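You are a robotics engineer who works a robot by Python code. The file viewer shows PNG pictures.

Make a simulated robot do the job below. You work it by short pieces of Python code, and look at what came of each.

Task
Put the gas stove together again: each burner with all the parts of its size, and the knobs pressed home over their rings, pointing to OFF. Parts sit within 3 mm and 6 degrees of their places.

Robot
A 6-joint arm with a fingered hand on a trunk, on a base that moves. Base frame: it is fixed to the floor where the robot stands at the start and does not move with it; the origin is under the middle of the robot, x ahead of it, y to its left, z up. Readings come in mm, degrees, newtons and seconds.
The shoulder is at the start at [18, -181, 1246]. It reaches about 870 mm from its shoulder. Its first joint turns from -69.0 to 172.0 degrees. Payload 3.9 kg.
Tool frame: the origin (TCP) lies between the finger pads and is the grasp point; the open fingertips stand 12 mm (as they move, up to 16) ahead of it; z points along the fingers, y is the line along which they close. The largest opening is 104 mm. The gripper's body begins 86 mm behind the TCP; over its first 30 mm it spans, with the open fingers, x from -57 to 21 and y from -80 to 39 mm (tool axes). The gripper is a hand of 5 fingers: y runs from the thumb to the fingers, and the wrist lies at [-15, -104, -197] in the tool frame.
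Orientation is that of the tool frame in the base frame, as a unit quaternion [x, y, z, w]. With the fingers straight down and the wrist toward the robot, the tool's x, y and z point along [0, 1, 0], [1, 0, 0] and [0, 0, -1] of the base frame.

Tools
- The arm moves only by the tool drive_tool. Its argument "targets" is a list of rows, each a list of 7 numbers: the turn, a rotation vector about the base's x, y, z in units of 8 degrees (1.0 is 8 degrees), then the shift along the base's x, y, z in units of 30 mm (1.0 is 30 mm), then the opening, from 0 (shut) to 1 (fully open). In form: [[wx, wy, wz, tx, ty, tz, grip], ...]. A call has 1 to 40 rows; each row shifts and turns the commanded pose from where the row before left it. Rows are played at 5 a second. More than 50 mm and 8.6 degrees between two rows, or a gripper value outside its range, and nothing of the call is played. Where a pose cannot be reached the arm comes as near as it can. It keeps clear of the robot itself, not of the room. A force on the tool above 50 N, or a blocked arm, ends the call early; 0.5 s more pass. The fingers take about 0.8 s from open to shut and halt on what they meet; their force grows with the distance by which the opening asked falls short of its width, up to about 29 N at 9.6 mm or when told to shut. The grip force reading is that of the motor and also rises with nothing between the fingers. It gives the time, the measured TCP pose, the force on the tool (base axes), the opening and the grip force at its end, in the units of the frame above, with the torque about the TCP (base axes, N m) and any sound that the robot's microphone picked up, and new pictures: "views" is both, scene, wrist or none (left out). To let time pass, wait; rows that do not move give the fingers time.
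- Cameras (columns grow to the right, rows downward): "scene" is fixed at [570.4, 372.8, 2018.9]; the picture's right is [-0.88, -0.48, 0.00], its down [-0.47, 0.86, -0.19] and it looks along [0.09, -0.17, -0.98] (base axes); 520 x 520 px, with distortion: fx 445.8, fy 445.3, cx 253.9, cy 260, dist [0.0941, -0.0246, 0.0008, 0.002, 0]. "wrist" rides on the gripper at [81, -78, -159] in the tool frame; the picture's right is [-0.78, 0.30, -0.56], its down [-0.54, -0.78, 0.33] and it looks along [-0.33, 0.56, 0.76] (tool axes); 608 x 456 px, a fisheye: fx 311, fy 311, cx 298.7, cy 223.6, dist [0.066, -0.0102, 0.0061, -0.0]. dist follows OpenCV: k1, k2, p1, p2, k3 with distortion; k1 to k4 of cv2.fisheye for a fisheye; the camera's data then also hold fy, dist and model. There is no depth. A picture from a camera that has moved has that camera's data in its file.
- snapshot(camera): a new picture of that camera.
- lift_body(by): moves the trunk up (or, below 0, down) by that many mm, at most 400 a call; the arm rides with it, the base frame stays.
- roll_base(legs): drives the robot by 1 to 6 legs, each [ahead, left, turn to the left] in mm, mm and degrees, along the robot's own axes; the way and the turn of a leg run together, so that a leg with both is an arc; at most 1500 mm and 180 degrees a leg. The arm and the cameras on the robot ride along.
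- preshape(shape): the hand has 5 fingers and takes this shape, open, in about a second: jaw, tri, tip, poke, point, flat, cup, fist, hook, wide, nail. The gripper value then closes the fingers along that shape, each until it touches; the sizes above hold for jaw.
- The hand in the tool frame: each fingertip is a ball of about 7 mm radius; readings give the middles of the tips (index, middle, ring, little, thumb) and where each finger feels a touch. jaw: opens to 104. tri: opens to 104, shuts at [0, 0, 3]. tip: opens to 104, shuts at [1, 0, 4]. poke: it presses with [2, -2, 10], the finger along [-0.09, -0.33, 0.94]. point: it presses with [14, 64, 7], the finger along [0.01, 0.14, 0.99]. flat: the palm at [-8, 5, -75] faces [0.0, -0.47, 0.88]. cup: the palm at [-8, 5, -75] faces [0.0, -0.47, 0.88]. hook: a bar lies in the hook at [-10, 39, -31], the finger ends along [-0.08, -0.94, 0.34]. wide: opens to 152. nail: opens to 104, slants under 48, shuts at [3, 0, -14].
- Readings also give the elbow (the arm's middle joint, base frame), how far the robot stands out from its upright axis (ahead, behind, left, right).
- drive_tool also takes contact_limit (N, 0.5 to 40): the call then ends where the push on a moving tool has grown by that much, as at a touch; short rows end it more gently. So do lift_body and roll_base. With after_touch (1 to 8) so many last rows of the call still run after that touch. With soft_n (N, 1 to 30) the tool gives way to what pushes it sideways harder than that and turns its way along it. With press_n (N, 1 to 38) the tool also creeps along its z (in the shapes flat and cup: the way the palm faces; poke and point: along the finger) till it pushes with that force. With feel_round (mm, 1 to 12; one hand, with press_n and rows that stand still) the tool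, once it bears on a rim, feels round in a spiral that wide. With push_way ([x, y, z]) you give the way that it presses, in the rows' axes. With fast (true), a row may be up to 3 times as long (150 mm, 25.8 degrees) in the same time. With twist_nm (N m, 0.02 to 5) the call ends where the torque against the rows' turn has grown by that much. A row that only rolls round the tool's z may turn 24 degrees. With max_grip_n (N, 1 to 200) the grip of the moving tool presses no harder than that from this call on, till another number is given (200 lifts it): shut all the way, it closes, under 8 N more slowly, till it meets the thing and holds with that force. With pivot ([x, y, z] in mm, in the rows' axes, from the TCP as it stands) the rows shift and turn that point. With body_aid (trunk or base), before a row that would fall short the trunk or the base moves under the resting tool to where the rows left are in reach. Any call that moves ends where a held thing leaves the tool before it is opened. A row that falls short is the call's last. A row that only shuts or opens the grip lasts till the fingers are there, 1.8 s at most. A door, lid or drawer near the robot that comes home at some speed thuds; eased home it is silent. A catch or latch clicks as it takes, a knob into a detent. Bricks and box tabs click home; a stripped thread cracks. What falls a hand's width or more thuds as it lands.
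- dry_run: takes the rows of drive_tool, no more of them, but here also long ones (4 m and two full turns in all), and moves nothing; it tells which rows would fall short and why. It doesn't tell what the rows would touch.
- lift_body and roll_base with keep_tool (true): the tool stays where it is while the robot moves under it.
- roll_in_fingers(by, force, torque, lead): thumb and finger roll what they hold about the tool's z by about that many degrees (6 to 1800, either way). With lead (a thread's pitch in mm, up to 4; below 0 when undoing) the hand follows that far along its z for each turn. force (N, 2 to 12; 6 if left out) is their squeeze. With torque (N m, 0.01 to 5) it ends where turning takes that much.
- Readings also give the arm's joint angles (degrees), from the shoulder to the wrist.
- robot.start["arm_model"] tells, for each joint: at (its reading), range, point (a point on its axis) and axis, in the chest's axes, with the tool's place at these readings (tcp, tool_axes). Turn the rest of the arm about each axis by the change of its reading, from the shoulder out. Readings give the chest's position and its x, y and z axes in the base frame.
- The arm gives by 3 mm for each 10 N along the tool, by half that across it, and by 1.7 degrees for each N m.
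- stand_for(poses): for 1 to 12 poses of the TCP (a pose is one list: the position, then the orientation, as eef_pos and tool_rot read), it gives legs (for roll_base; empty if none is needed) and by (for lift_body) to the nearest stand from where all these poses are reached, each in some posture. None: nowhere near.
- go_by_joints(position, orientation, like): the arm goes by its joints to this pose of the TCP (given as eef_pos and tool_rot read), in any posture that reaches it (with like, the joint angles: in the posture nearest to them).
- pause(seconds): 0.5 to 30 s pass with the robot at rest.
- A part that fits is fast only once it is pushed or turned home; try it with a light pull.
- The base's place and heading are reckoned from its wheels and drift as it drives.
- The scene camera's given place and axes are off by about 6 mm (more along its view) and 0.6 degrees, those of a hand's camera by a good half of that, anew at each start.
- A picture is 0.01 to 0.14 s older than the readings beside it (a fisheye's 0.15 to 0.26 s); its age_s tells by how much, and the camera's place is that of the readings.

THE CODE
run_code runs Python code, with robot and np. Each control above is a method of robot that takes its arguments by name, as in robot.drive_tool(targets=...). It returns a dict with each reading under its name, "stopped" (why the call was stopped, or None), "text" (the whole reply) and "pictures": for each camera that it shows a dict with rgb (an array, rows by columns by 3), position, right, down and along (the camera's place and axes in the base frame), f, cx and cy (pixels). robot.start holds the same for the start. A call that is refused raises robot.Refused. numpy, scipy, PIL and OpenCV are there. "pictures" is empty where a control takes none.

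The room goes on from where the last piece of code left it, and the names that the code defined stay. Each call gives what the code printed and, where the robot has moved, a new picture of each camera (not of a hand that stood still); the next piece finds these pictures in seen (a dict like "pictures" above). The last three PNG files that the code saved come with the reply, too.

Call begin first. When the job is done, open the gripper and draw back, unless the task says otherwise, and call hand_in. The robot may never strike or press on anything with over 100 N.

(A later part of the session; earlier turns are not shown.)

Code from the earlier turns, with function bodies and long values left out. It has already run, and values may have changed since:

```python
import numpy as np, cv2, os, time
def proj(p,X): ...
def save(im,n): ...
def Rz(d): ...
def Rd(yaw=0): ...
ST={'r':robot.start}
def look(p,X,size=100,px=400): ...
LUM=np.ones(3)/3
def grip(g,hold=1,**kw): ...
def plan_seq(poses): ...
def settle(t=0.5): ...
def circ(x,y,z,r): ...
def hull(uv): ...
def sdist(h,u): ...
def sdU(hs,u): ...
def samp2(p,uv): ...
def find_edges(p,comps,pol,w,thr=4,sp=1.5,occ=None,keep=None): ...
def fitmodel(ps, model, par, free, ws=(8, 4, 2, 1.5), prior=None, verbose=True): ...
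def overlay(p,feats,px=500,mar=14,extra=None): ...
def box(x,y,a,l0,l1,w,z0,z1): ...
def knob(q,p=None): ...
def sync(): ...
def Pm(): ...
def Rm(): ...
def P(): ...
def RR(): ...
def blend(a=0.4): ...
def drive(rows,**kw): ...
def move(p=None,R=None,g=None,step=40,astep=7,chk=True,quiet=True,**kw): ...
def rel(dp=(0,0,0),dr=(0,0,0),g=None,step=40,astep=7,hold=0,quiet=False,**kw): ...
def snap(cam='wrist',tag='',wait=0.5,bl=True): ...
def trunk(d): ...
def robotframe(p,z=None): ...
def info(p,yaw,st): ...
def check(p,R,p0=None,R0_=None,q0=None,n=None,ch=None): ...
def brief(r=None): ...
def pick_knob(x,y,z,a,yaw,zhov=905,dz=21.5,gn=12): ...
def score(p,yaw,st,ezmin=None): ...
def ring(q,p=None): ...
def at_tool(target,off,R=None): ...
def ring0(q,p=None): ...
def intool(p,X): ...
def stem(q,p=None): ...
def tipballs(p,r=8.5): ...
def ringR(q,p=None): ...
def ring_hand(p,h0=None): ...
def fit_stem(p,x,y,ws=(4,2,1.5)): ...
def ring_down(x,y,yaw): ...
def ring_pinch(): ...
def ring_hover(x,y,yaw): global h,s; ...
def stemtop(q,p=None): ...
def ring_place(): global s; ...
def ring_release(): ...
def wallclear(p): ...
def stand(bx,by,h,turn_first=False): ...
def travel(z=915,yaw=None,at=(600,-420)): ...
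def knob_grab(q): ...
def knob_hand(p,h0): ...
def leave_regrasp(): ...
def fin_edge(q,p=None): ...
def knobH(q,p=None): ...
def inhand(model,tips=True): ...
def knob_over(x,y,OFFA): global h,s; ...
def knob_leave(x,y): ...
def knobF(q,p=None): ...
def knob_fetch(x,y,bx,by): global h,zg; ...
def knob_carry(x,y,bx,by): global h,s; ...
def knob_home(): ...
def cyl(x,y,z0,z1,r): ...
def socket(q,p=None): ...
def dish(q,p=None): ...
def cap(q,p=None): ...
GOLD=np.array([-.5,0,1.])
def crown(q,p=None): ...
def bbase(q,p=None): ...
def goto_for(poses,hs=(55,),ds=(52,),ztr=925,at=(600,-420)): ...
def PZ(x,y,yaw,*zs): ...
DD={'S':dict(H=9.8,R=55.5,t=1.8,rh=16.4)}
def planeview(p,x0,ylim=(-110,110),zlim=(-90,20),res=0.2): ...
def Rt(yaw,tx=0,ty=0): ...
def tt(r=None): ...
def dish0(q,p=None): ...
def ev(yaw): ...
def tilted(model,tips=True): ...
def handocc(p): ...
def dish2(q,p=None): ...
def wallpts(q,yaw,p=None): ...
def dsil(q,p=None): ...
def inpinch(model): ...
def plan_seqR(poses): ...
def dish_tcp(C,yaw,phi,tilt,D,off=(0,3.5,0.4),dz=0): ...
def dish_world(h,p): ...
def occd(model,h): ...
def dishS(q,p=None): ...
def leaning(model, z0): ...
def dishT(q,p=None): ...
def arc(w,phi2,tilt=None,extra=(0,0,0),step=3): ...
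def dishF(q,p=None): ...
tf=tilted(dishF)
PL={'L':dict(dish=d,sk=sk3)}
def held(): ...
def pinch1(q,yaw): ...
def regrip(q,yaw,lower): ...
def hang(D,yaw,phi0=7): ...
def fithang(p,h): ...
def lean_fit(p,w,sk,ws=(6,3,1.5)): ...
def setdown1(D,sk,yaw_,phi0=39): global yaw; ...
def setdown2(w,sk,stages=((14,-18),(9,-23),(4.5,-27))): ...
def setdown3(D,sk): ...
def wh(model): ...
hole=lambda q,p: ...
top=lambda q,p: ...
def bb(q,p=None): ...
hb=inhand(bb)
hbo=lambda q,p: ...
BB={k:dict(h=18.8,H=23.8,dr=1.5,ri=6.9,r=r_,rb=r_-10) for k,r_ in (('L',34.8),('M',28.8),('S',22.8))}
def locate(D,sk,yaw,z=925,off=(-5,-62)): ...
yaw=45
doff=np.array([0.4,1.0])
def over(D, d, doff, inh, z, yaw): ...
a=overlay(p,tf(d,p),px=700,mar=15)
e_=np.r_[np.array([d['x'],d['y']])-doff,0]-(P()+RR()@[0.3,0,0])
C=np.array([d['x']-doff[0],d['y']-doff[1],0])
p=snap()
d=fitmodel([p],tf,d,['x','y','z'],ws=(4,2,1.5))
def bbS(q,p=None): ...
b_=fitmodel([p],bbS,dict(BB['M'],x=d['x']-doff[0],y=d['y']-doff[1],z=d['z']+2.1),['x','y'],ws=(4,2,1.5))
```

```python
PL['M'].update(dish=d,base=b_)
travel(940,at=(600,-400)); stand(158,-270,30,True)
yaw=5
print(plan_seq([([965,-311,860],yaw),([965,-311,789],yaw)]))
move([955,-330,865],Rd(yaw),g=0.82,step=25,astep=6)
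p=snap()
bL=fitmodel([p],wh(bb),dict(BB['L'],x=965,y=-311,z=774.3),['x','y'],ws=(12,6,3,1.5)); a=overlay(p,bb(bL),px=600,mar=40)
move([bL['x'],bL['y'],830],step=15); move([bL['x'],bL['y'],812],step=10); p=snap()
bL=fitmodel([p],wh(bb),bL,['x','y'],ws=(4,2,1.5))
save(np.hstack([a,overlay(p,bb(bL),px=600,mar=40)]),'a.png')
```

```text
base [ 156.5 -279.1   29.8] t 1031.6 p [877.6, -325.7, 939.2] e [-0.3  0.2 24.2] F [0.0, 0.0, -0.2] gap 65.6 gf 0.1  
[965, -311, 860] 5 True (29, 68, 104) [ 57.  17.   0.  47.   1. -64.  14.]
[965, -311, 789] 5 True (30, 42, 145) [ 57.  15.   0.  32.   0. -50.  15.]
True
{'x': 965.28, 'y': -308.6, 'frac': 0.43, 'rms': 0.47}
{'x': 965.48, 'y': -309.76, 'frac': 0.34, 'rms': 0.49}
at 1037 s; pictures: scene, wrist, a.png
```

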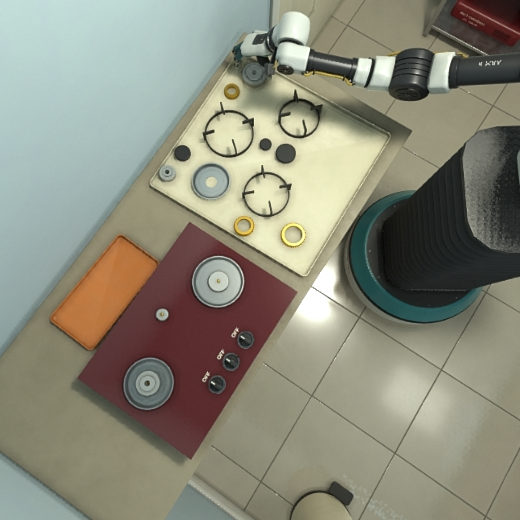

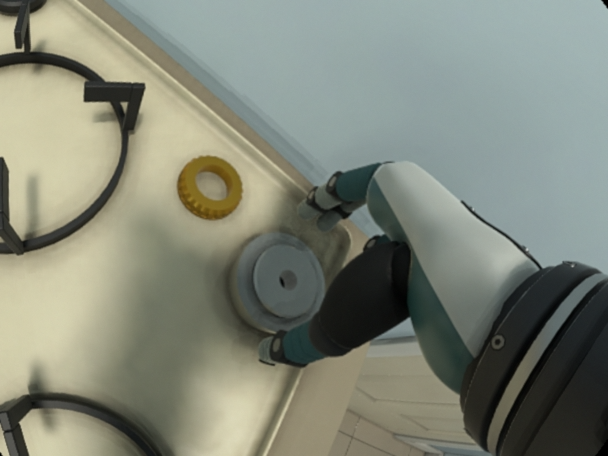

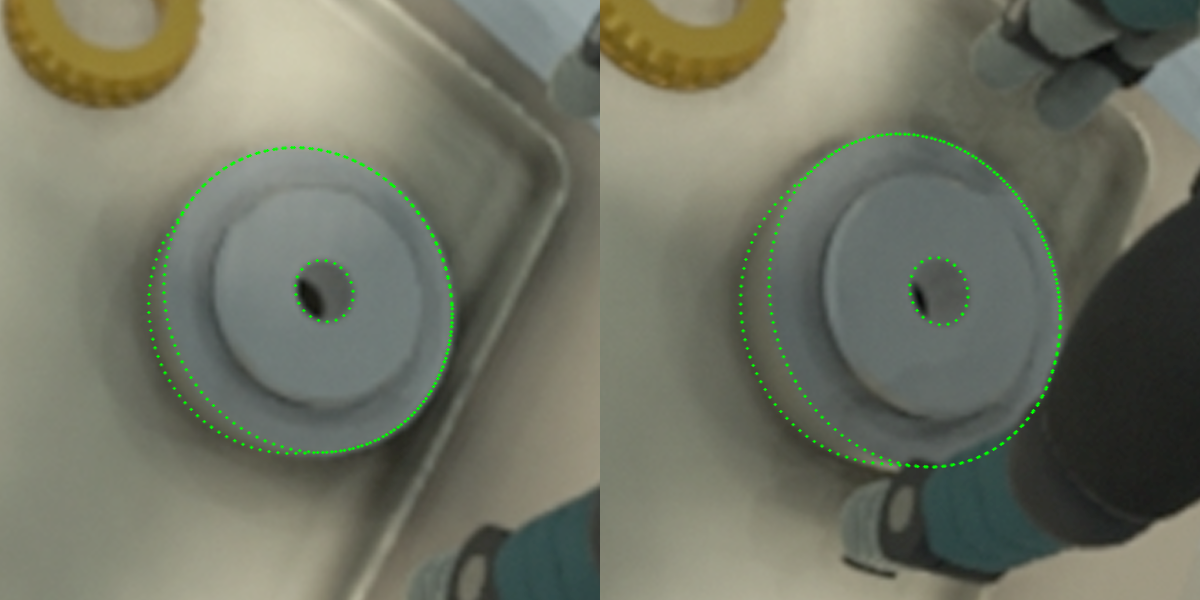

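```python
def pickbase(b_,K,f=13):
    r=move([b_['x'],b_['y'],789.2],step=4,contact_limit=5); settle(); tt()
    assert not ST['r'].get('touch') and not r['stopped']
    grip(max(0,(2*b_['r']-25)/104),hold=3,max_grip_n=f); settle(); tt(); print(ST['r']['touch']); assert held()
    p=snap()
    h=fitmodel([p],hbo,dict(BB[K],x=0,y=0,z=13.5,tx=0,ty=0,pol=-np.array(LUM)),['x','y'],ws=(4,3,2,1.5))
    rel([0,0,10],step=4,quiet=True); rel([0,0,45],step=10,quiet=True); p2=snap(); tt(); assert held()
    h2=fitmodel([p2],hbo,dict(h,pol=None),['x','y'],ws=(3,2,1.5))
    save(np.hstack([overlay(p,hb(h,p),px=600,mar=10),overlay(p2,hb(h2,p2),px=600,mar=10)]),'a.png'); return h2
hL=pickbase(bL,'L')
C=np.array([727,285,0.])
for y_ in (20,35): 
    for st in ([0,118,45,52],[40,60,45,52],[60,0,50,52],[100,-50,60,52]): print(y_,st,[info(C+[0,0,z],y_,st) for z in (864,925)])
```

```text
z 789.5 Fz -0.14 gap 86.4 gf 0.1 I(50.0,3.7|-) M(49.3,3.7|-) R(-7.7,-55.7|-) L(-8.1,-62.4|-) T(-51.0,3.3|-) 
t 1041.7 p [966.3, -309.6, 789.9] e [0.  0.2 4.9] F [-0.7, -0.3, -0.1] gap 62.2 gf 13.5  {'mean force': [-0.01, -0.19, -0.2], 'touch': [[7.9, 33.4, 3.2], [-7.2, 33.2, 3.0], None, None, [0.0, -35.4, 1.9]]}
  z 789.8 Fz -0.2 gap 62.2 gf 13.3 I(37.6,3.9|32.8,3.0) M(37.0,3.5|33.5,3.3) R(-5.3,-66.0|-) L(-4.7,-71.5|-) T(-40.0,2.6|-35.5,2.1) 
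[[8.1, 32.8, 3.0], [-7.4, 33.5, 3.3], None, None, [-0.1, -35.5, 2.1]]
{'x': 0.33, 'y': 1.02, 'frac': 0.32, 'rms': 0.43}
  z 844.6 Fz -1.16 gap 63.1 gf 13.2 I(38.3,3.5|33.4,3.7) M(37.8,4.0|32.6,2.5) R(-4.2,-65.1|-) L(-4.7,-71.5|-) T(-39.5,3.7|-35.4,2.5) 
{'x': 0.36, 'y': 1.01, 'frac': 0.38, 'rms': 0.29}
20 [0, 118, 45, 52] [((38, 115), [371, 102, 963]), ((29, 117), [386, 111, 982])]
20 [40, 60, 45, 52] [((30, 122), [382, 87, 958]), ((28, 126), [396, 99, 977])]
20 [60, 0, 50, 52] [((29, 120), [396, 64, 961]), ((28, 124), [409, 77, 980])]
20 [100, -50, 60, 52] [((30, 128), [433, 32, 942]), ((22, 129), [446, 49, 962])]
35 [0, 118, 45, 52] [((39, 111), [381, 84, 967]), ((30, 112), [396, 92, 986])]
35 [40, 60, 45, 52] [((33, 122), [393, 70, 958]), ((28, 124), [408, 80, 978])]
35 [60, 0, 50, 52] [((32, 122), [408, 47, 959]), ((29, 124), [421, 59, 979])]
35 [100, -50, 60, 52] [((33, 129), [446, 12, 940]), ((24, 125), [461, 27, 960])]
at 1046 s; pictures: scene, wrist, a.png
```

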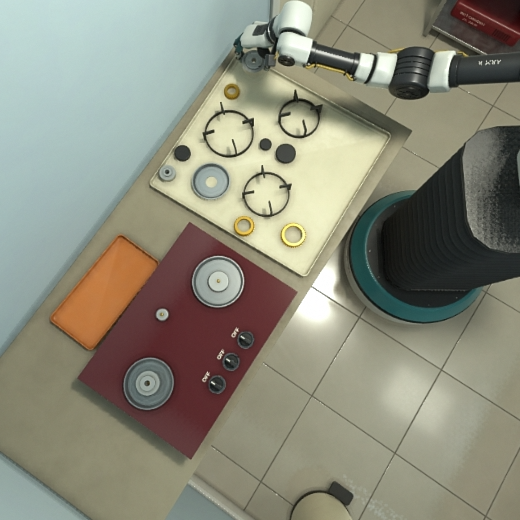

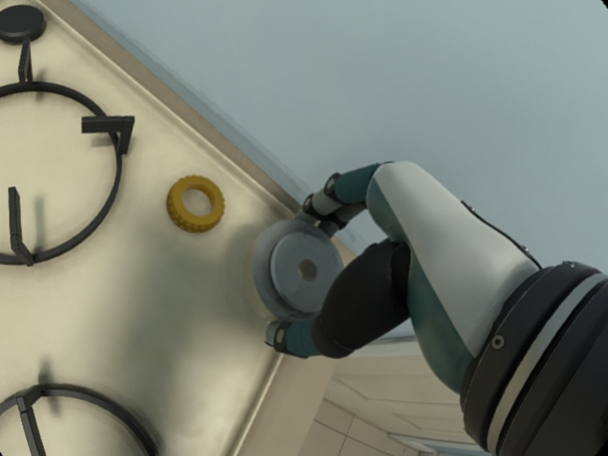

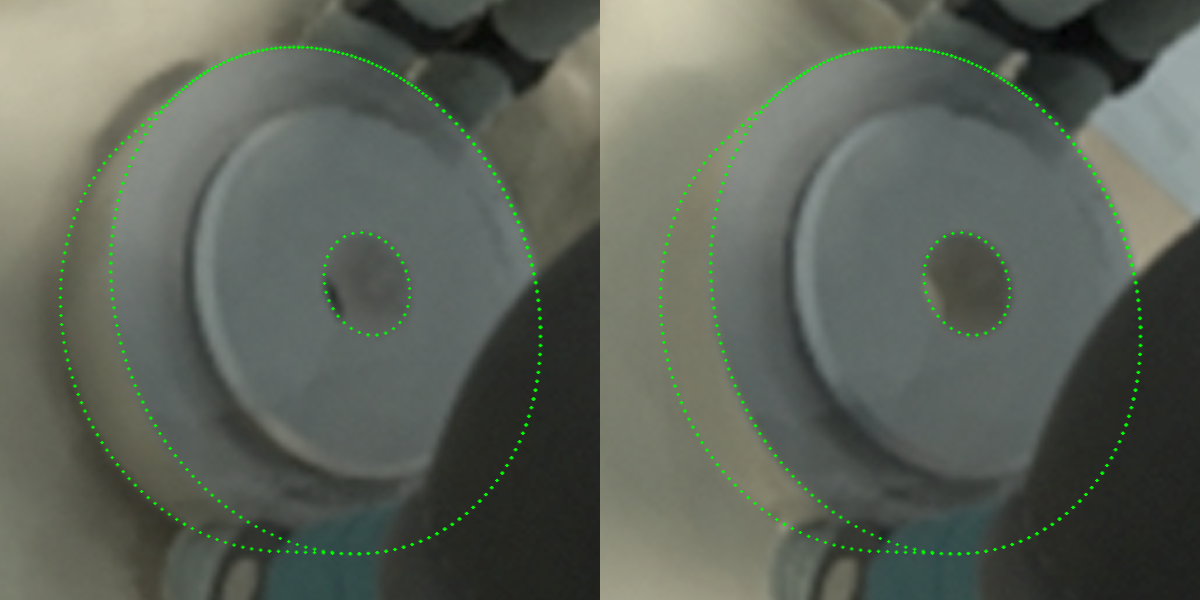

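```python
move([930,-320,900],step=15)
travel(940,at=(620,-400)); stand(20,70,45,False); tt(); assert held()
yaw=35
sk,d=locate(DD['L'],PL['L']['sk'],yaw,off=(-5,-70))
doffL=np.array([d['x']-sk['x'],d['y']-sk['y']]); print(doffL, PL['L']['dish']['x']-PL['L']['sk']['x'],PL['L']['dish']['y']-PL['L']['sk']['y'])
assert sk['frac']>0.6 and d['frac']>0.6
def lower_on(c,inh,z0,n=10,dz=1.5,fmax=1.2):
    e_=np.r_[c[0],c[1],0]-(P()+RR()@[inh[0],inh[1],0]); e_[2]=z0-P()[2]
    rel(e_,step=3,quiet=True)
    for k in range(n):
        rel([0,0,-dz],step=dz,quiet=True); settle(); f=ST['r']['mean force']; print(P().round(1),Pm(),f)
        if f[2]>fmax: break
    tt()
doffL=np.array([0.55,0.75])
d,p=over(DD['L'],d,doffL,(0.35,1.0),883,yaw)
lower_on(np.array([d['x'],d['y']])-doffL,(0.35,1.0),875,n=11)
p=snap(); save(look(p,P()+[0,0,-8],150,700),'b.png')
```

```text
base [19.  77.1 45.3] t 1053.4 p [738.1, 231.3, 939.6] e [ 0.1  0.3 40.6] F [1.0, 0.1, -2.0] gap 61.3 gf 12.9  {'touch': [[8.4, 33.2, 2.3], [-7.0, 32.2, 4.0], None, None, [1.4, -34.9, 1.9]]}
  z 939.5 Fz -1.75 gap 61.3 gf 13.5 I(37.8,3.8|32.4,4.4) M(38.3,4.2|32.5,4.0) R(-4.2,-65.1|-) L(-4.7,-71.5|-) T(-40.3,2.5|-34.9,2.4) 
{'x': 723.48, 'y': 296.25, 'frac': 1.0, 'rms': 0.29}
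{'x': 723.87, 'y': 296.97, 'z': 849.17, 'frac': 0.94, 'rms': 0.14}
[0.39 0.72] 0.5670657903202709 0.7245584587049052
{'x': 724.84, 'y': 297.2, 'z': 849.64, 'frac': 0.69, 'rms': 0.13}
   off [0.4  0.62] reading-est [ 0.8 -0.6  0.8]
{'x': 724.89, 'y': 297.1, 'z': 849.22, 'frac': 0.67, 'rms': 0.21}
   off [ 0.4  -0.34] reading-est [-0.5  0.4 -0.4]
[723.7 295.5 873.5] [723.2 295.8 873.4] [0.18, -0.03, -1.46]
[723.7 295.5 872. ] [725.  295.  872.6] [0.02, 0.4, -1.29]
[723.7 295.5 870.5] [725.4 295.3 871. ] [0.06, 0.31, -1.82]
[723.7 295.5 869. ] [722.7 296.5 869.2] [-0.39, -0.56, -1.81]
[723.7 295.5 867.5] [723.5 295.9 868.1] [-0.2, -0.36, -1.48]
[723.7 295.5 866. ] [723.4 295.6 866.2] [0.13, 0.05, -1.66]
[723.7 295.5 864.5] [724.  295.6 865.3] [0.41, 0.2, -0.52]
[723.7 295.5 863. ] [724.2 295.7 865. ] [0.15, -0.74, 1.17]
[723.7 295.5 861.5] [723.9 295.8 863.7] [-0.55, -1.29, 3.52]
  z 863.7 Fz 3.52 gap 62.7 gf 12.5 I(38.1,3.3|32.5,4.4) M(36.1,3.6|33.7,3.2) R(-4.2,-65.1|-) L(-4.7,-71.5|-) T(-39.6,3.5|-35.0,2.0)
at 1070 s; pictures: scene, wrist, a.png, b.png
```

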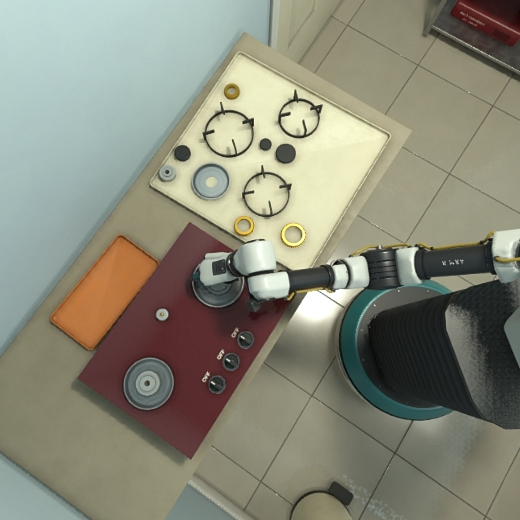

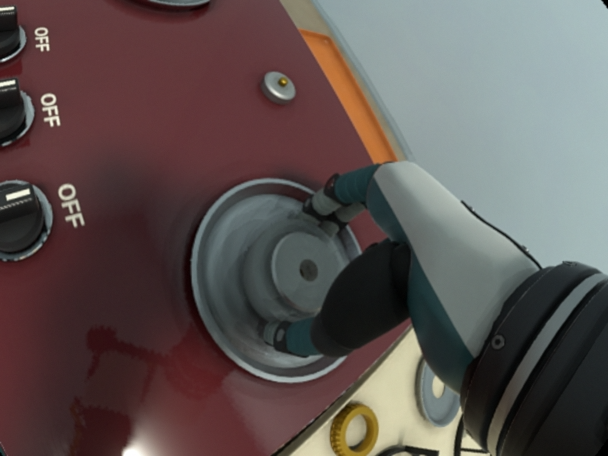

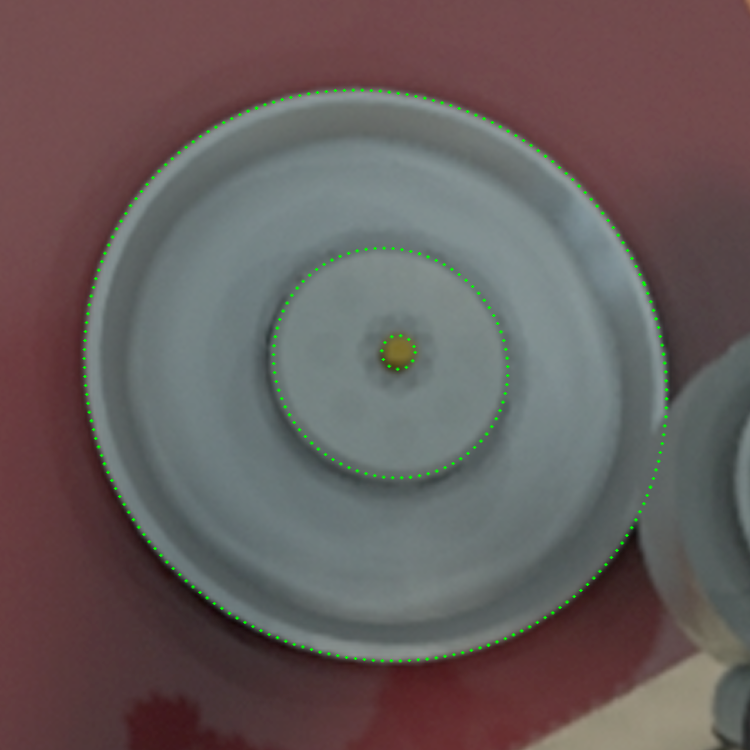

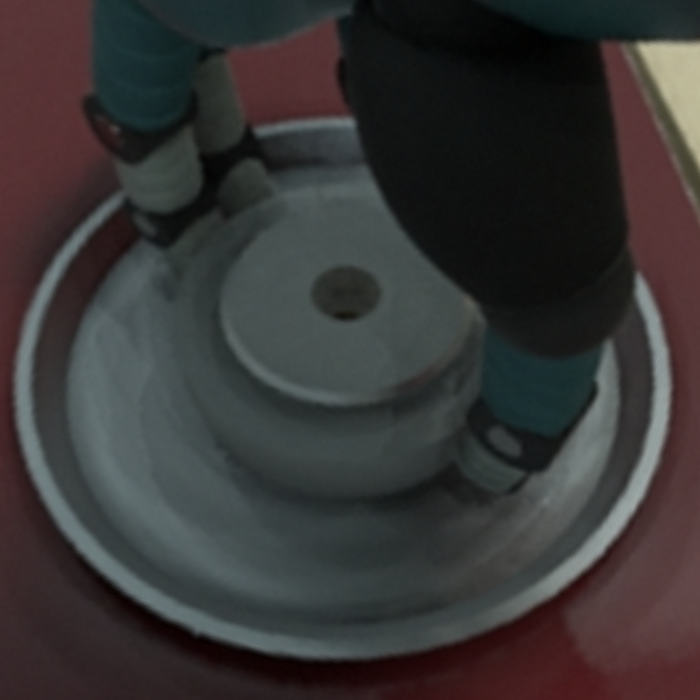

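```python
def release_check(K,d,doff,g,yaw,zl=918,off=(-5,-55)):
    f=ST['r']['mean force'][2]
    rel([0,0,max(0,f-0.3)/1.4],step=3,quiet=True); settle(); tt()
    grip(g,hold=2); tt(); rel([0,0,8],step=4,quiet=True); rel([0,0,30],step=10,quiet=True)
    C=np.array([d['x']-doff[0],d['y']-doff[1],0])
    move(C+[0,0,max(zl,P()[2])]+Rz(yaw)@[off[0],off[1],0],step=20); p=snap()
    d=fitmodel([p],tf,d,['x','y','z'],ws=(4,2,1.5)); return d,p
d,p=release_check('L',d,doffL,0.74,yaw)
b_=fitmodel([p],bbS,dict(BB['L'],x=d['x']-doffL[0],y=d['y']-doffL[1],z=d['z']+2.1),['x','y'],ws=(4,2,1.5)); PL['L'].update(dish=d,base=b_)
save(np.hstack([overlay(p,tf(d,p)+bbS(b_),px=750,mar=15),look(p,[d['x'],d['y'],862],150,750)]),'a.png')
for y_ in (-20,0,20):
  for st in ([-50,120,20,52],[-50,120,28,52],[-50,150,28,52],[-70,100,35,52]):
    print(y_,st,[info([x,y,z],y_,st) for x,y,z in ((617,54,788),(753,100,788),(727,290,885))])
```

```text
z 863.9 Fz 1.58 gap 62.7 gf 12.7 I(37.9,4.1|32.4,4.8) M(36.1,3.6|32.1,2.5) R(-4.2,-65.1|-) L(-4.7,-71.5|-) T(-39.6,3.5|-35.1,1.9) 
t 1072.0 p [723.8, 296.3, 863.6] e [-0.1  0.2 35.1] F [-0.1, 0.2, -0.1] gap 79.0 gf 0.0  {'mean force': [0.19, -0.15, 0.33]}
  z 863.6 Fz 0.33 gap 79.0 gf 0.0 I(46.3,3.8|-) M(44.5,4.4|-) R(-7.2,-55.9|-) L(-6.7,-64.1|-) T(-46.7,2.6|-) 
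{'x': 724.96, 'y': 297.12, 'z': 849.56, 'frac': 1.0, 'rms': 0.11}
{'x': 723.71, 'y': 296.58, 'frac': 0.74, 'rms': 0.48}
-20 [-50, 120, 20, 52] [((22, 127), [217, 27, 919]), None, None]
-20 [-50, 120, 28, 52] [((32, 133), [226, -2, 905]), None, None]
-20 [-50, 150, 28, 52] [((35, 132), [225, 0, 904]), ((16, 22), [350, 88, 1050]), None]
-20 [-70, 100, 35, 52] [((34, 127), [233, -30, 911]), None, None]
0 [-50, 120, 20, 52] [((26, 135), [214, 0, 913]), None, None]
0 [-50, 120, 28, 52] [((38, 135), [223, -37, 903]), ((24, 32), [345, 53, 1038]), None]
0 [-50, 150, 28, 52] [((40, 131), [222, -37, 906]), ((30, 43), [341, 64, 1024]), ((20, 30), [333, 169, 1093])]
0 [-70, 100, 35, 52] [((40, 127), [230, -69, 912]), ((18, 20), [347, 52, 1051]), None]
20 [-50, 120, 20, 52] [((32, 137), [222, -28, 915]), None, None]
20 [-50, 120, 28, 52] [((43, 132), [230, -70, 911]), ((23, 23), [355, 38, 1050]), None]
20 [-50, 150, 28, 52] [((44, 125), [228, -72, 917]), ((28, 33), [352, 48, 1037]), ((23, 42), [337, 152, 1077])]
20 [-70, 100, 35, 52] [((46, 121), [237, -104, 923]), ((13, 4), [361, 40, 1074]), None]
at 1075 s; pictures: scene, wrist, a.png
```

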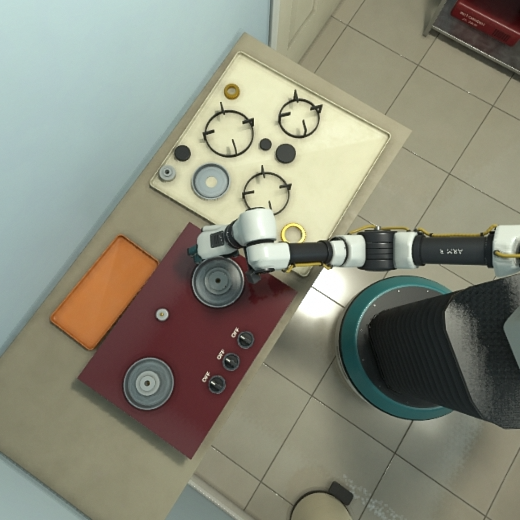

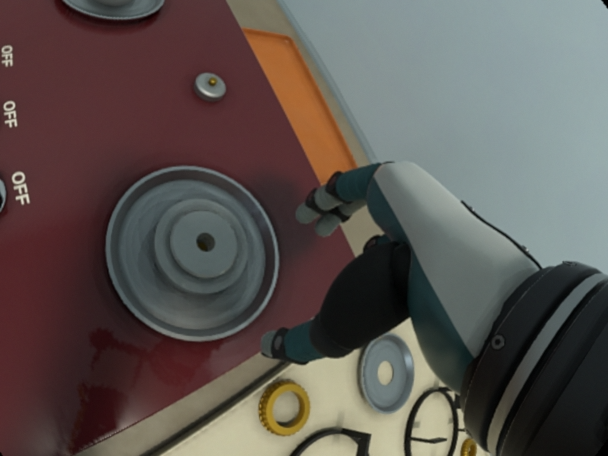

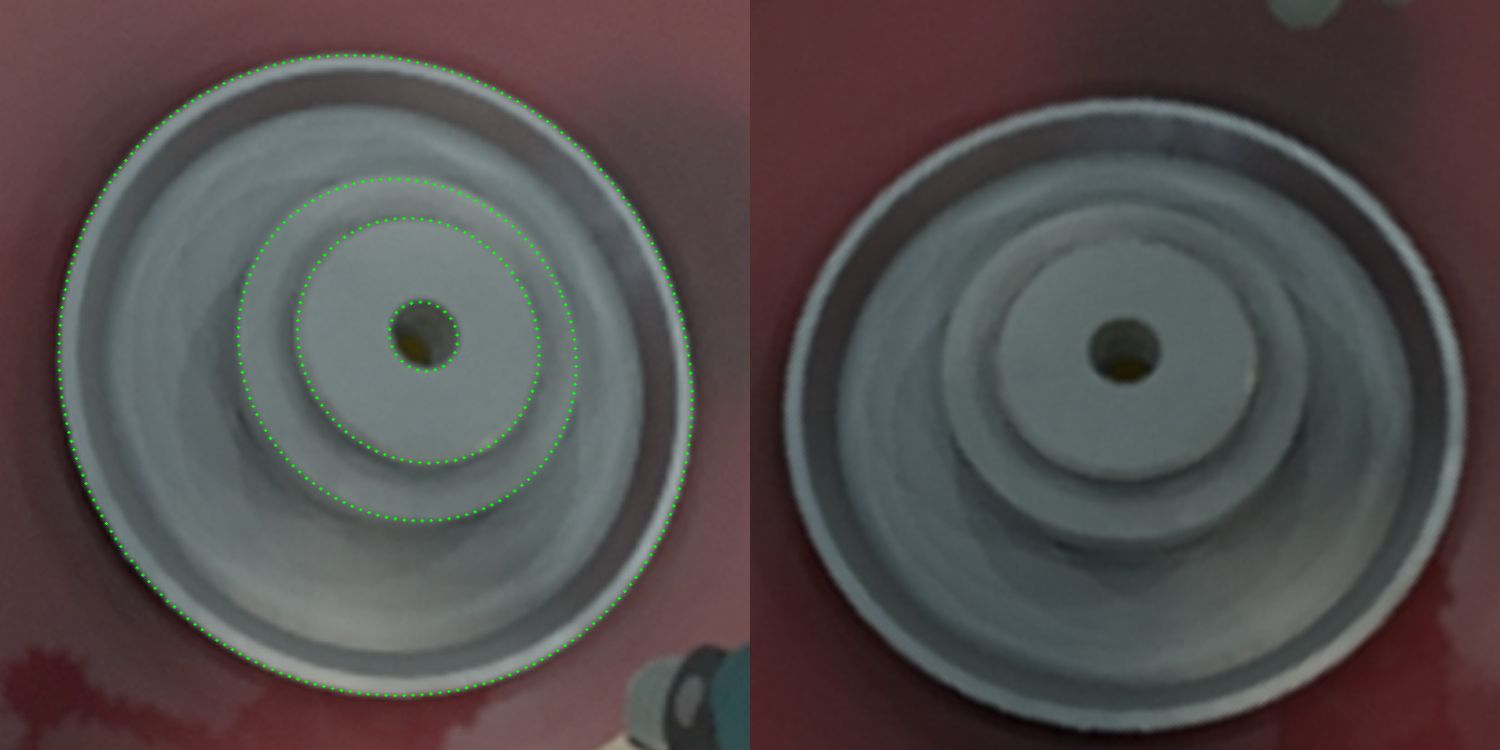

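```python
travel(935,at=(620,-380)); stand(-35,90,32,True)
yaw=10
move([630,-10,850],Rd(yaw),g=0.82,step=25,astep=6); pa=snap()
print(check(np.array([690,-10,850.]),Rt(10,-30)))
move([680,20,850],Rt(10,-30),step=15,astep=5); pb=snap()
save(np.hstack([look(pa,[617,58,780],100,750),look(pb,[753,103,780],90,750)]),'a.png')
print(pa['position'],pb['position'])
```

```text
base [-35.3  91.1  32. ] t 1079.3 p [693.2, 95.4, 933.6] e [-0.1  0.1 26.7] F [-0.3, 0.2, -0.2] gap 79.0 gf 0.1  
(np.True_, (42, 100, 196), array([  8.82,  32.01,   0.  ,  94.19,  -4.  , -39.24,  39.48]))
[ 533.95   56.69 1010.27] [516.11  74.7  946.9 ]
at 1085 s; pictures: scene, wrist, a.png
```

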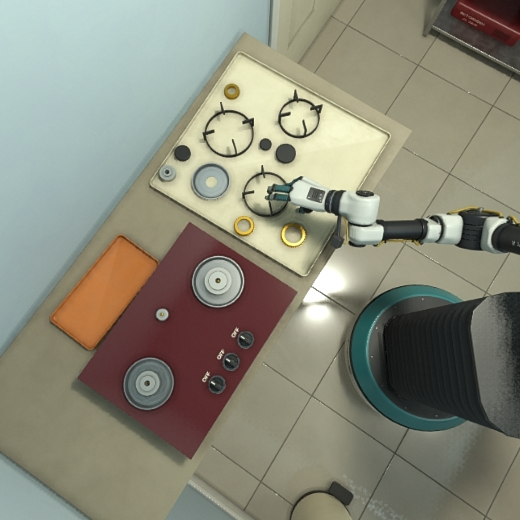

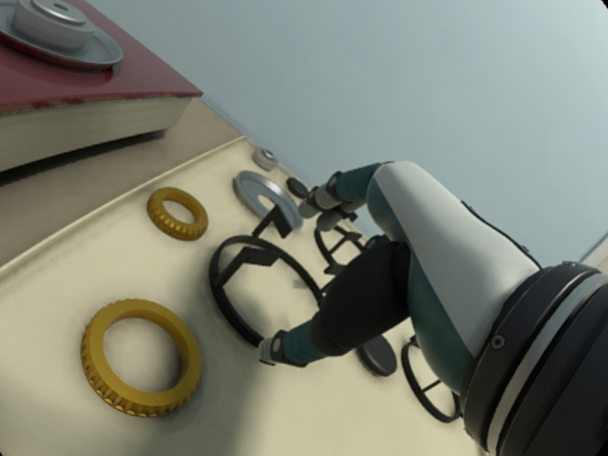

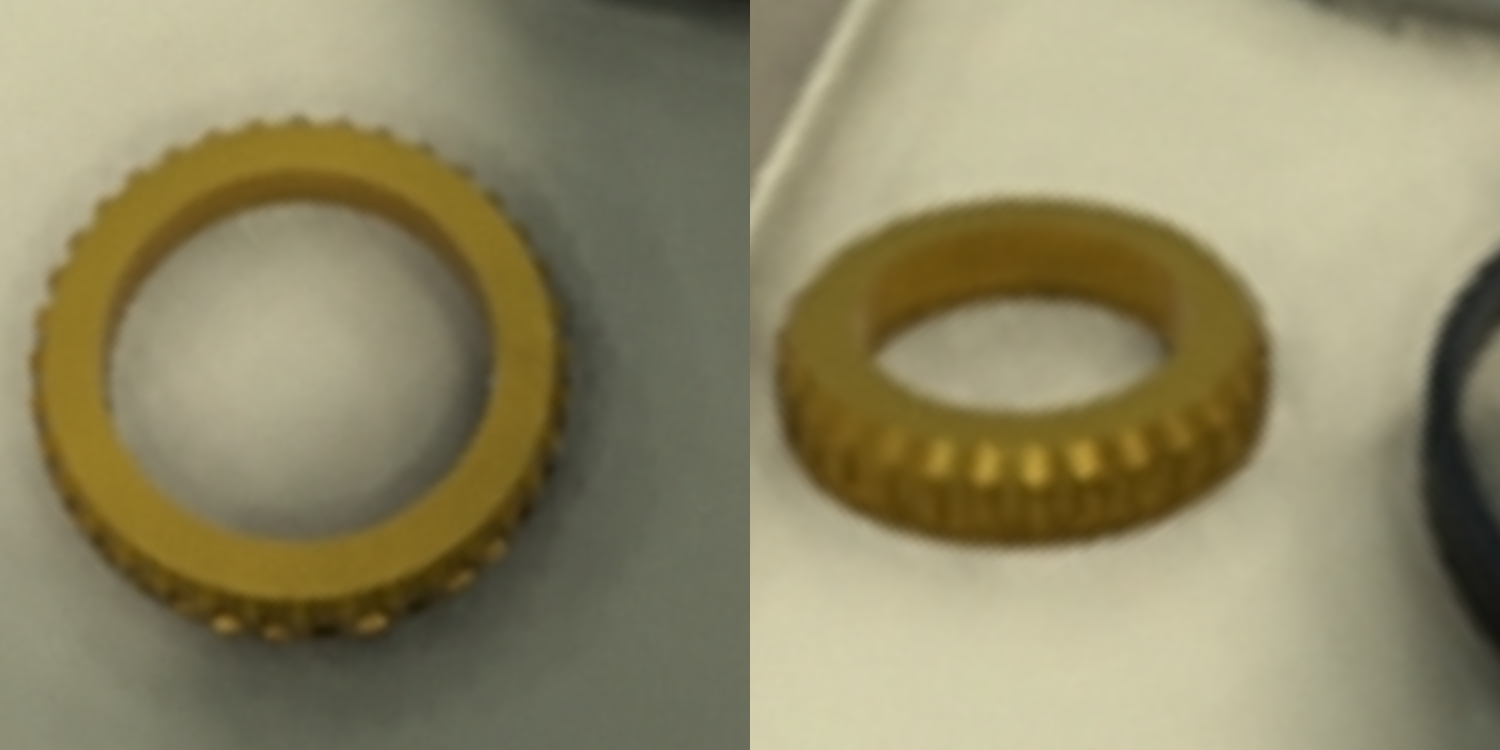

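```python
def crn(q,p=None):
    x,y,z=q['x'],q['y'],q['z']
    return [dict(c=[np.vstack([circ(x,y,z,q['r']-0.7),circ(x,y,z+q['H']*0.35,q['r']),circ(x,y,z+q['H']*0.65,q['r']),circ(x,y,z+q['H'],q['r']-1.2)])],pol=np.array(GOLD),thr=3),
            dict(c=[circ(x,y,z+q['H'],q['ri'])],pol=-np.array(GOLD),thr=6,tag='t'),dict(c=[circ(x,y,z,q['ri'])],pol=-np.array(GOLD),thr=6,tag='b')]
def seethru(model):
    def m(q,p):
        fs=model(q,p); ht=hull(proj(p,fs[1]['c'][0])); hb_=hull(proj(p,fs[2]['c'][0]))
        fs[1]=dict(fs[1],keep=lambda U,N:sdist(hb_,U)<-1.5); fs[2]=dict(fs[2],keep=lambda U,N:sdist(ht,U)<-1.5)
        return [dict(f,occ=(f.get('occ') or [])+handocc(p)) for f in fs]
    return m
cw=seethru(crn)
cL=fitmodel([pa],cw,dict(x=617,y=67,z=774.3,r=35.3,ri=25.6,H=12),['x','y'],ws=(10,5,3,1.5))
cL=fitmodel([pa,pb],cw,cL,['x','y','r','ri','H'],ws=(3,2,1.5))
cM=fitmodel([pb],cw,dict(cL,x=753,y=110,r=cL['r']-6,ri=cL['ri']-6),['x','y'],ws=(10,5,3,1.5))
cM=fitmodel([pb],cw,cM,['x','y','r','ri','H'],ws=(3,2,1.5))
save(np.hstack([overlay(pa,crn(cL),px=500),overlay(pb,crn(cL),px=500),overlay(pb,crn(cM),px=500)]),'a.png')
```

```text
{'x': 617.53, 'y': 67.98, 'frac': 0.37, 'rms': 0.48}
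{'x': 618.38, 'y': 68.15, 'r': 36.2, 'ri': 26.09, 'H': 10.59, 'frac': 0.37, 'rms': 0.49}
{'x': 755.2, 'y': 115.67, 'frac': 0.45, 'rms': 0.43}
{'x': 754.89, 'y': 115.62, 'r': 29.97, 'ri': 21.24, 'H': 10.97, 'frac': 0.53, 'rms': 0.3}
at 1085 s; pictures: a.png
```

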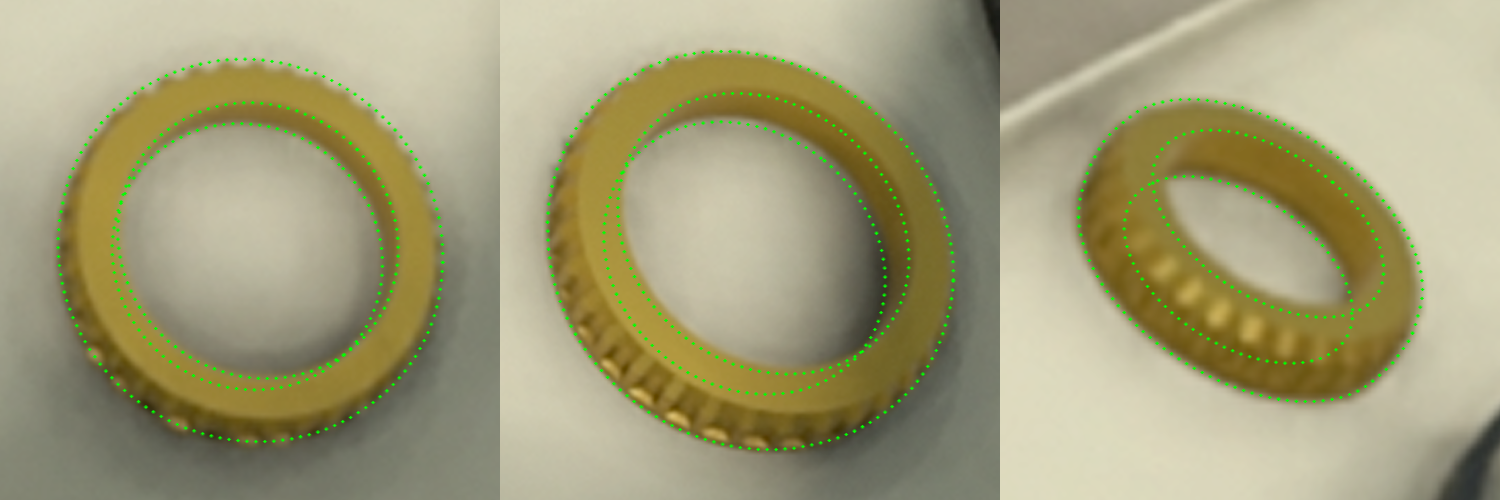

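```python
CRN={'L':dict(r=35.8,ri=26,H=11.3),'M':dict(r=29.8,ri=20,H=11.3),'S':dict(r=23.8,ri=14,H=11.3)}
hc=inhand(crn)
def tofloor(fmax=1.0,n=8,z0=790.5):
    move([P()[0],P()[1],z0],step=4)
    for k in range(n):
        rel([0,0,-1.0],step=1.0,quiet=True); settle()
        if ST['r']['mean force'][2]>fmax: break
    tt(); return ST['r']['mean force'][2]
def pickcrown(c,K,yaw,f=10):
    g=(2*c['r']+13)/104
    move([c['x'],c['y'],835],Rd(yaw),g=g,step=20,astep=6); move([c['x'],c['y'],803],step=10); p=snap()
    c=fitmodel([p],cw,dict(c,**CRN[K]),['x','y'],ws=(4,2,1.5)); a=overlay(p,crn(c),px=500,mar=30)
    move([c['x'],c['y'],795],step=4)
    F=tofloor(); assert Pm()[2]<790
    rel([0,0,F/1.4+0.1],step=2,quiet=True)
    grip(max(0,(2*c['r']-25)/104),hold=3,max_grip_n=f); settle(); tt(); print(ST['r']['touch']); assert held()
    p=snap(); h=fitmodel([p],seethru(hc),dict(CRN[K],x=0,y=0,z=Pm()[2]-774.8,tx=0,ty=0),['x','y','z'],ws=(4,2,1.5)); b=overlay(p,hc(h,p),px=500,mar=20)
    rel([0,0,10],step=3,quiet=True); p=snap(wait=1); tt(); assert held()
    h=fitmodel([p],seethru(hc),h,['x','y','z'],ws=(3,2,1.5))
    save(np.hstack([a,b,overlay(p,hc(h,p),px=500,mar=20)]),'a.png'); return h
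yaw=10
move([650,40,865],Rd(yaw),step=15,astep=5)
hC=pickcrown(cL,'L',yaw)
```

```text
{'x': 617.22, 'y': 67.59, 'frac': 0.26, 'rms': 0.48}
  z 785.3 Fz 1.51 gap 86.8 gf 0.1 I(50.4,4.0|-) M(49.8,3.9|51.2,12.3) R(-7.2,-55.2|-) L(-8.3,-61.9|-) T(-51.1,3.7|-) 
t 1098.4 p [617.8, 67.3, 785.6] e [-0.1  0.1  9.8] F [-0.8, -0.7, 0.0] gap 65.6 gf 10.2  {'mean force': [0.17, 0.04, 0.4], 'touch': [[8.0, 34.3, 4.9], [-8.8, 33.6, 4.7], None, None, [-0.5, -35.2, 3.5]]}
  z 785.5 Fz 0.19 gap 64.8 gf 10.6 I(38.8,3.8|34.1,5.0) M(38.8,3.3|34.2,3.3) R(-6.2,-64.8|-) L(-6.3,-70.7|-) T(-41.0,2.6|-35.4,2.8) 
[[7.2, 34.1, 5.0], [-9.0, 34.2, 3.3], None, None, [0.2, -35.4, 2.8]]
{'x': 0.08, 'y': 1.14, 'z': 12.7, 'frac': 0.16, 'rms': 0.49}
  z 796.6 Fz -1.85 gap 64.7 gf 10.1 I(38.8,3.8|34.0,4.4) M(38.8,3.3|34.8,4.5) R(-4.6,-65.0|-) L(-5.1,-71.2|-) T(-41.1,3.1|-34.7,2.9) 
{'x': 0.37, 'y': 0.27, 'z': 10.01, 'frac': 0.24, 'rms': 0.45}
at 1102 s; pictures: scene, wrist, a.png
```

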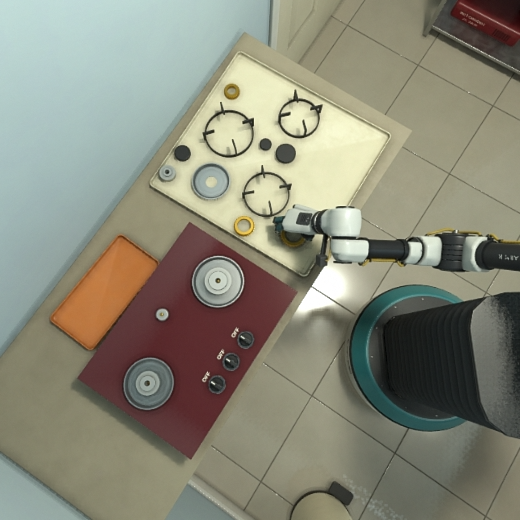

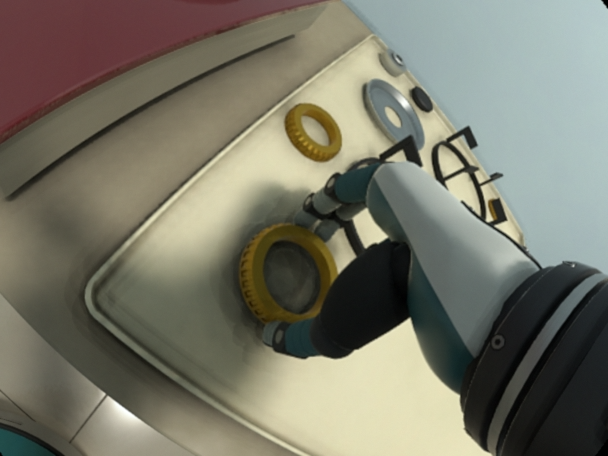

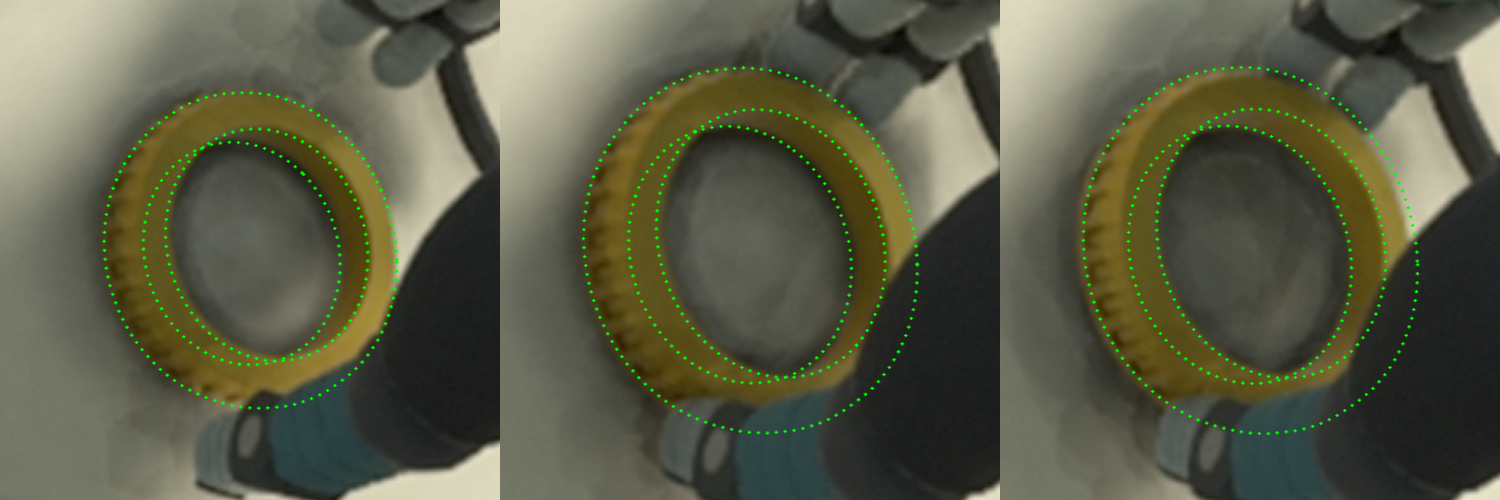

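```python
def locate2(K,yaw,z=930,off=(-5,-70),model=None):
    d=PL[K]['dish']; C=np.array([d['x'],d['y'],0.])
    move(C+[0,0,z]+Rz(yaw)@[off[0],off[1],0],Rd(yaw),step=20,astep=6)
    p=snap()
    d=fitmodel([p],tf,dict(d,z=849),['x','y'],ws=(20,10,5,3),verbose=False)
    d=fitmodel([p],tf,d,['x','y','z'],ws=(3,1.5)); assert d['frac']>0.6
    return d,p
move([640,60,880],step=12); travel(940,at=(640,-370)); stand(20,70,45,True); tt(); assert held()
yaw=35
d,p=locate2('L',yaw)
b_=fitmodel([p],bbS,dict(BB['L'],x=d['x']-1.2,y=d['y']-0.5,z=d['z']+2.1),['x','y'],ws=(3,2,1.5))
do=np.array([d['x']-b_['x'],d['y']-b_['y']]); do0=np.array([PL['L']['dish']['x']-PL['L']['base']['x'],PL['L']['dish']['y']-PL['L']['base']['y']]); print(do,do0)
save(overlay(p,tf(d,p)+bbS(b_),px=600,mar=15),'a.png')
do=(do+do0)/2; inh=(0.2,0.6)
d,p=over(DD['L'],d,do,inh,897,yaw)
lower_on(np.array([d['x'],d['y']])-do,inh,890.5,n=10)
p=snap(); save(look(p,P()+[0,0,-12],150,700),'b.png')
```

```text
t 1102.8 p [622.9, 66.1, 821.6] e [-0.1 -0.1  9.8] F [-0.3, 0.0, 0.1] gap 38.2 gf 9.7 STOP:stopped in row 4: the held thing left the tool 
Traceback (most recent call last):
  File "code160", line 9, in <module>
    move([640,60,880],step=12); travel(940,at=(640,-370)); stand(20,70,45,True); tt(); assert held()
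    ~~~~^^^^^^^^^^^^^^^^^^^^^^
  File "code33", line 33, in move
    if r['stopped'] and 'contact_limit' not in kw: raise RuntimeError('stopped')
                                                   ^^^^^^^^^^^^^^^^^^^^^^^^^^^^^
RuntimeError: stopped
at 1103 s; pictures: scene, wrist
```

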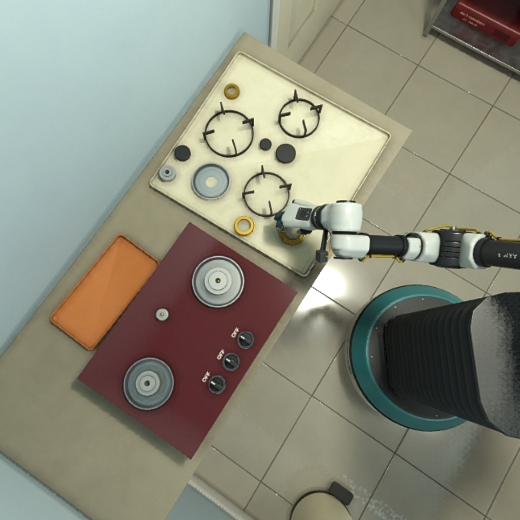

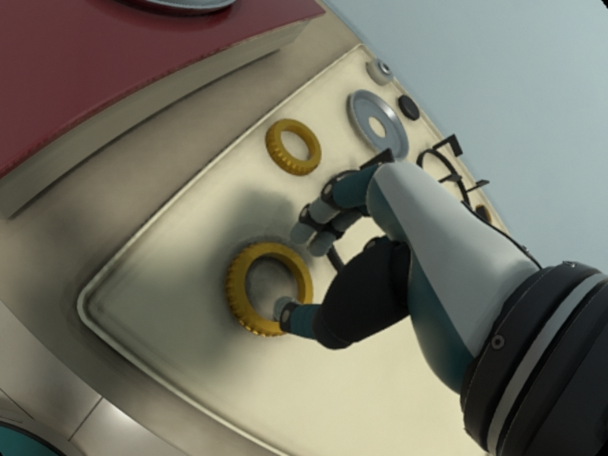

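```python
MISH=['large crown slipped from a 10 N grip about 2 cm above the tray and landed upright on the tray']
grip(0.82,hold=2); move([630,20,850],step=15); p=snap()
cL=fitmodel([p],cw,dict(cL,**CRN['L']),['x','y'],ws=(10,5,3,1.5))
yaw=10; Rc=Rt(yaw,-0.6)
move([cL['x'],cL['y'],825],Rc,g=0.8,step=20,astep=6); move([cL['x'],cL['y'],797],step=10)
F=tofloor(fmax=2.0); 
grip(0.45,hold=3,max_grip_n=8); settle(); tt()
rel([0,0,F/1.4-0.5],step=2,quiet=True)
grip(0.45,hold=3,max_grip_n=22); 
for k in range(3): settle(); tt()
p0=snap(); ims=[look(p0,P()+RR()@[0,0,6],95,400)]
rel([0,0,5],step=1.5,quiet=True); ps=[p0]
for k in range(3):
    p=snap(wait=2); tt(); ps.append(p); ims.append(look(p,P()+RR()@[0,0,6],95,400))
    if not held(): break
save(np.hstack(ims),'a.png')
for p in ps: h=fitmodel([p],seethru(hc),dict(CRN['L'],x=0.2,y=0.6,z=12.3,tx=0,ty=0),['z'],ws=(4,2,1.5))
```

```text
t 1104.2 p [623.1, 66.1, 821.6] e [-0.1 -0.1  9.8] F [-0.5, 0.2, 0.2] gap 87.0 gf 0.1  {'mean force': [0.07, 0.1, -0.03]}
{'x': 622.81, 'y': 61.04, 'frac': 0.36, 'rms': 0.57}
  z 784.4 Fz 3.0 gap 82.0 gf 0.1 I(48.2,3.9|-) M(49.2,4.7|50.7,11.6) R(-7.8,-55.1|-) L(-8.2,-62.1|-) T(-49.5,2.8|-) 
t 1117.4 p [623.5, 60.2, 785.2] e [ 0.2 -0.4  9.7] F [0.0, -0.4, 4.7] gap 64.2 gf 8.0  {'mean force': [-0.02, -0.09, 4.2], 'touch': [[7.6, 32.5, 3.8], [-8.7, 33.2, 4.7], None, None, [0.6, -39.4, 5.3]]}
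  z 785.2 Fz 4.26 gap 64.2 gf 7.5 I(37.6,3.9|34.0,3.5) M(39.1,2.5|33.0,5.1) R(-6.9,-63.3|-) L(-7.6,-67.6|-) T(-41.4,2.6|-39.0,5.1) 
t 1119.5 p [622.3, 60.7, 786.2] e [ 0.1 -0.3  9.7] F [-1.0, -0.3, 1.5] gap 59.5 gf 22.4  {'mean force': [-0.16, 0.44, 0.59], 'touch': [[7.2, 34.5, 3.9], [-9.8, 33.8, 4.6], None, None, [0.0, -35.6, 3.1]]}
  z 786.2 Fz 0.64 gap 58.6 gf 22.8 I(37.6,3.9|33.6,3.3) M(38.4,4.1|33.4,4.3) R(-4.7,-64.8|-) L(-4.9,-69.5|-) T(-39.6,3.1|-35.9,2.9) 
  z 786.2 Fz 0.25 gap 58.6 gf 22.0 I(37.6,3.9|33.9,4.6) M(38.4,4.1|33.7,3.6) R(-4.7,-64.8|-) L(-4.9,-69.5|-) T(-39.6,3.1|-35.3,2.6) 
  z 786.2 Fz 0.64 gap 58.6 gf 21.7 I(37.6,3.9|34.3,3.2) M(38.4,4.1|34.1,3.0) R(-4.7,-64.8|-) L(-4.9,-69.5|-) T(-39.6,3.1|-36.4,3.7) 
  z 790.8 Fz -1.78 gap 58.8 gf 22.0 I(37.6,3.9|33.5,4.3) M(38.4,4.1|33.5,3.7) R(-4.7,-64.8|-) L(-4.9,-69.5|-) T(-39.4,2.4|-34.4,2.4) 
  z 790.7 Fz -1.72 gap 58.8 gf 22.0 I(37.7,3.7|33.6,4.0) M(37.9,4.2|34.0,4.1) R(-4.7,-64.8|-) L(-4.9,-69.5|-) T(-39.4,2.4|-35.0,3.5) 
  z 790.7 Fz -1.73 gap 58.8 gf 22.3 I(37.7,3.7|34.4,3.8) M(37.9,4.2|33.9,3.8) R(-4.7,-64.8|-) L(-4.9,-69.5|-) T(-39.7,3.0|-35.8,3.2) 
{'z': 9.89, 'frac': 0.12, 'rms': 0.57}
{'z': 8.26, 'frac': 0.11, 'rms': 0.52}
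{'z': 9.09, 'frac': 0.12, 'rms': 0.59}
{'z': 9.51, 'frac': 0.13, 'rms': 0.55}
at 1129 s; pictures: scene, wrist, a.png
```

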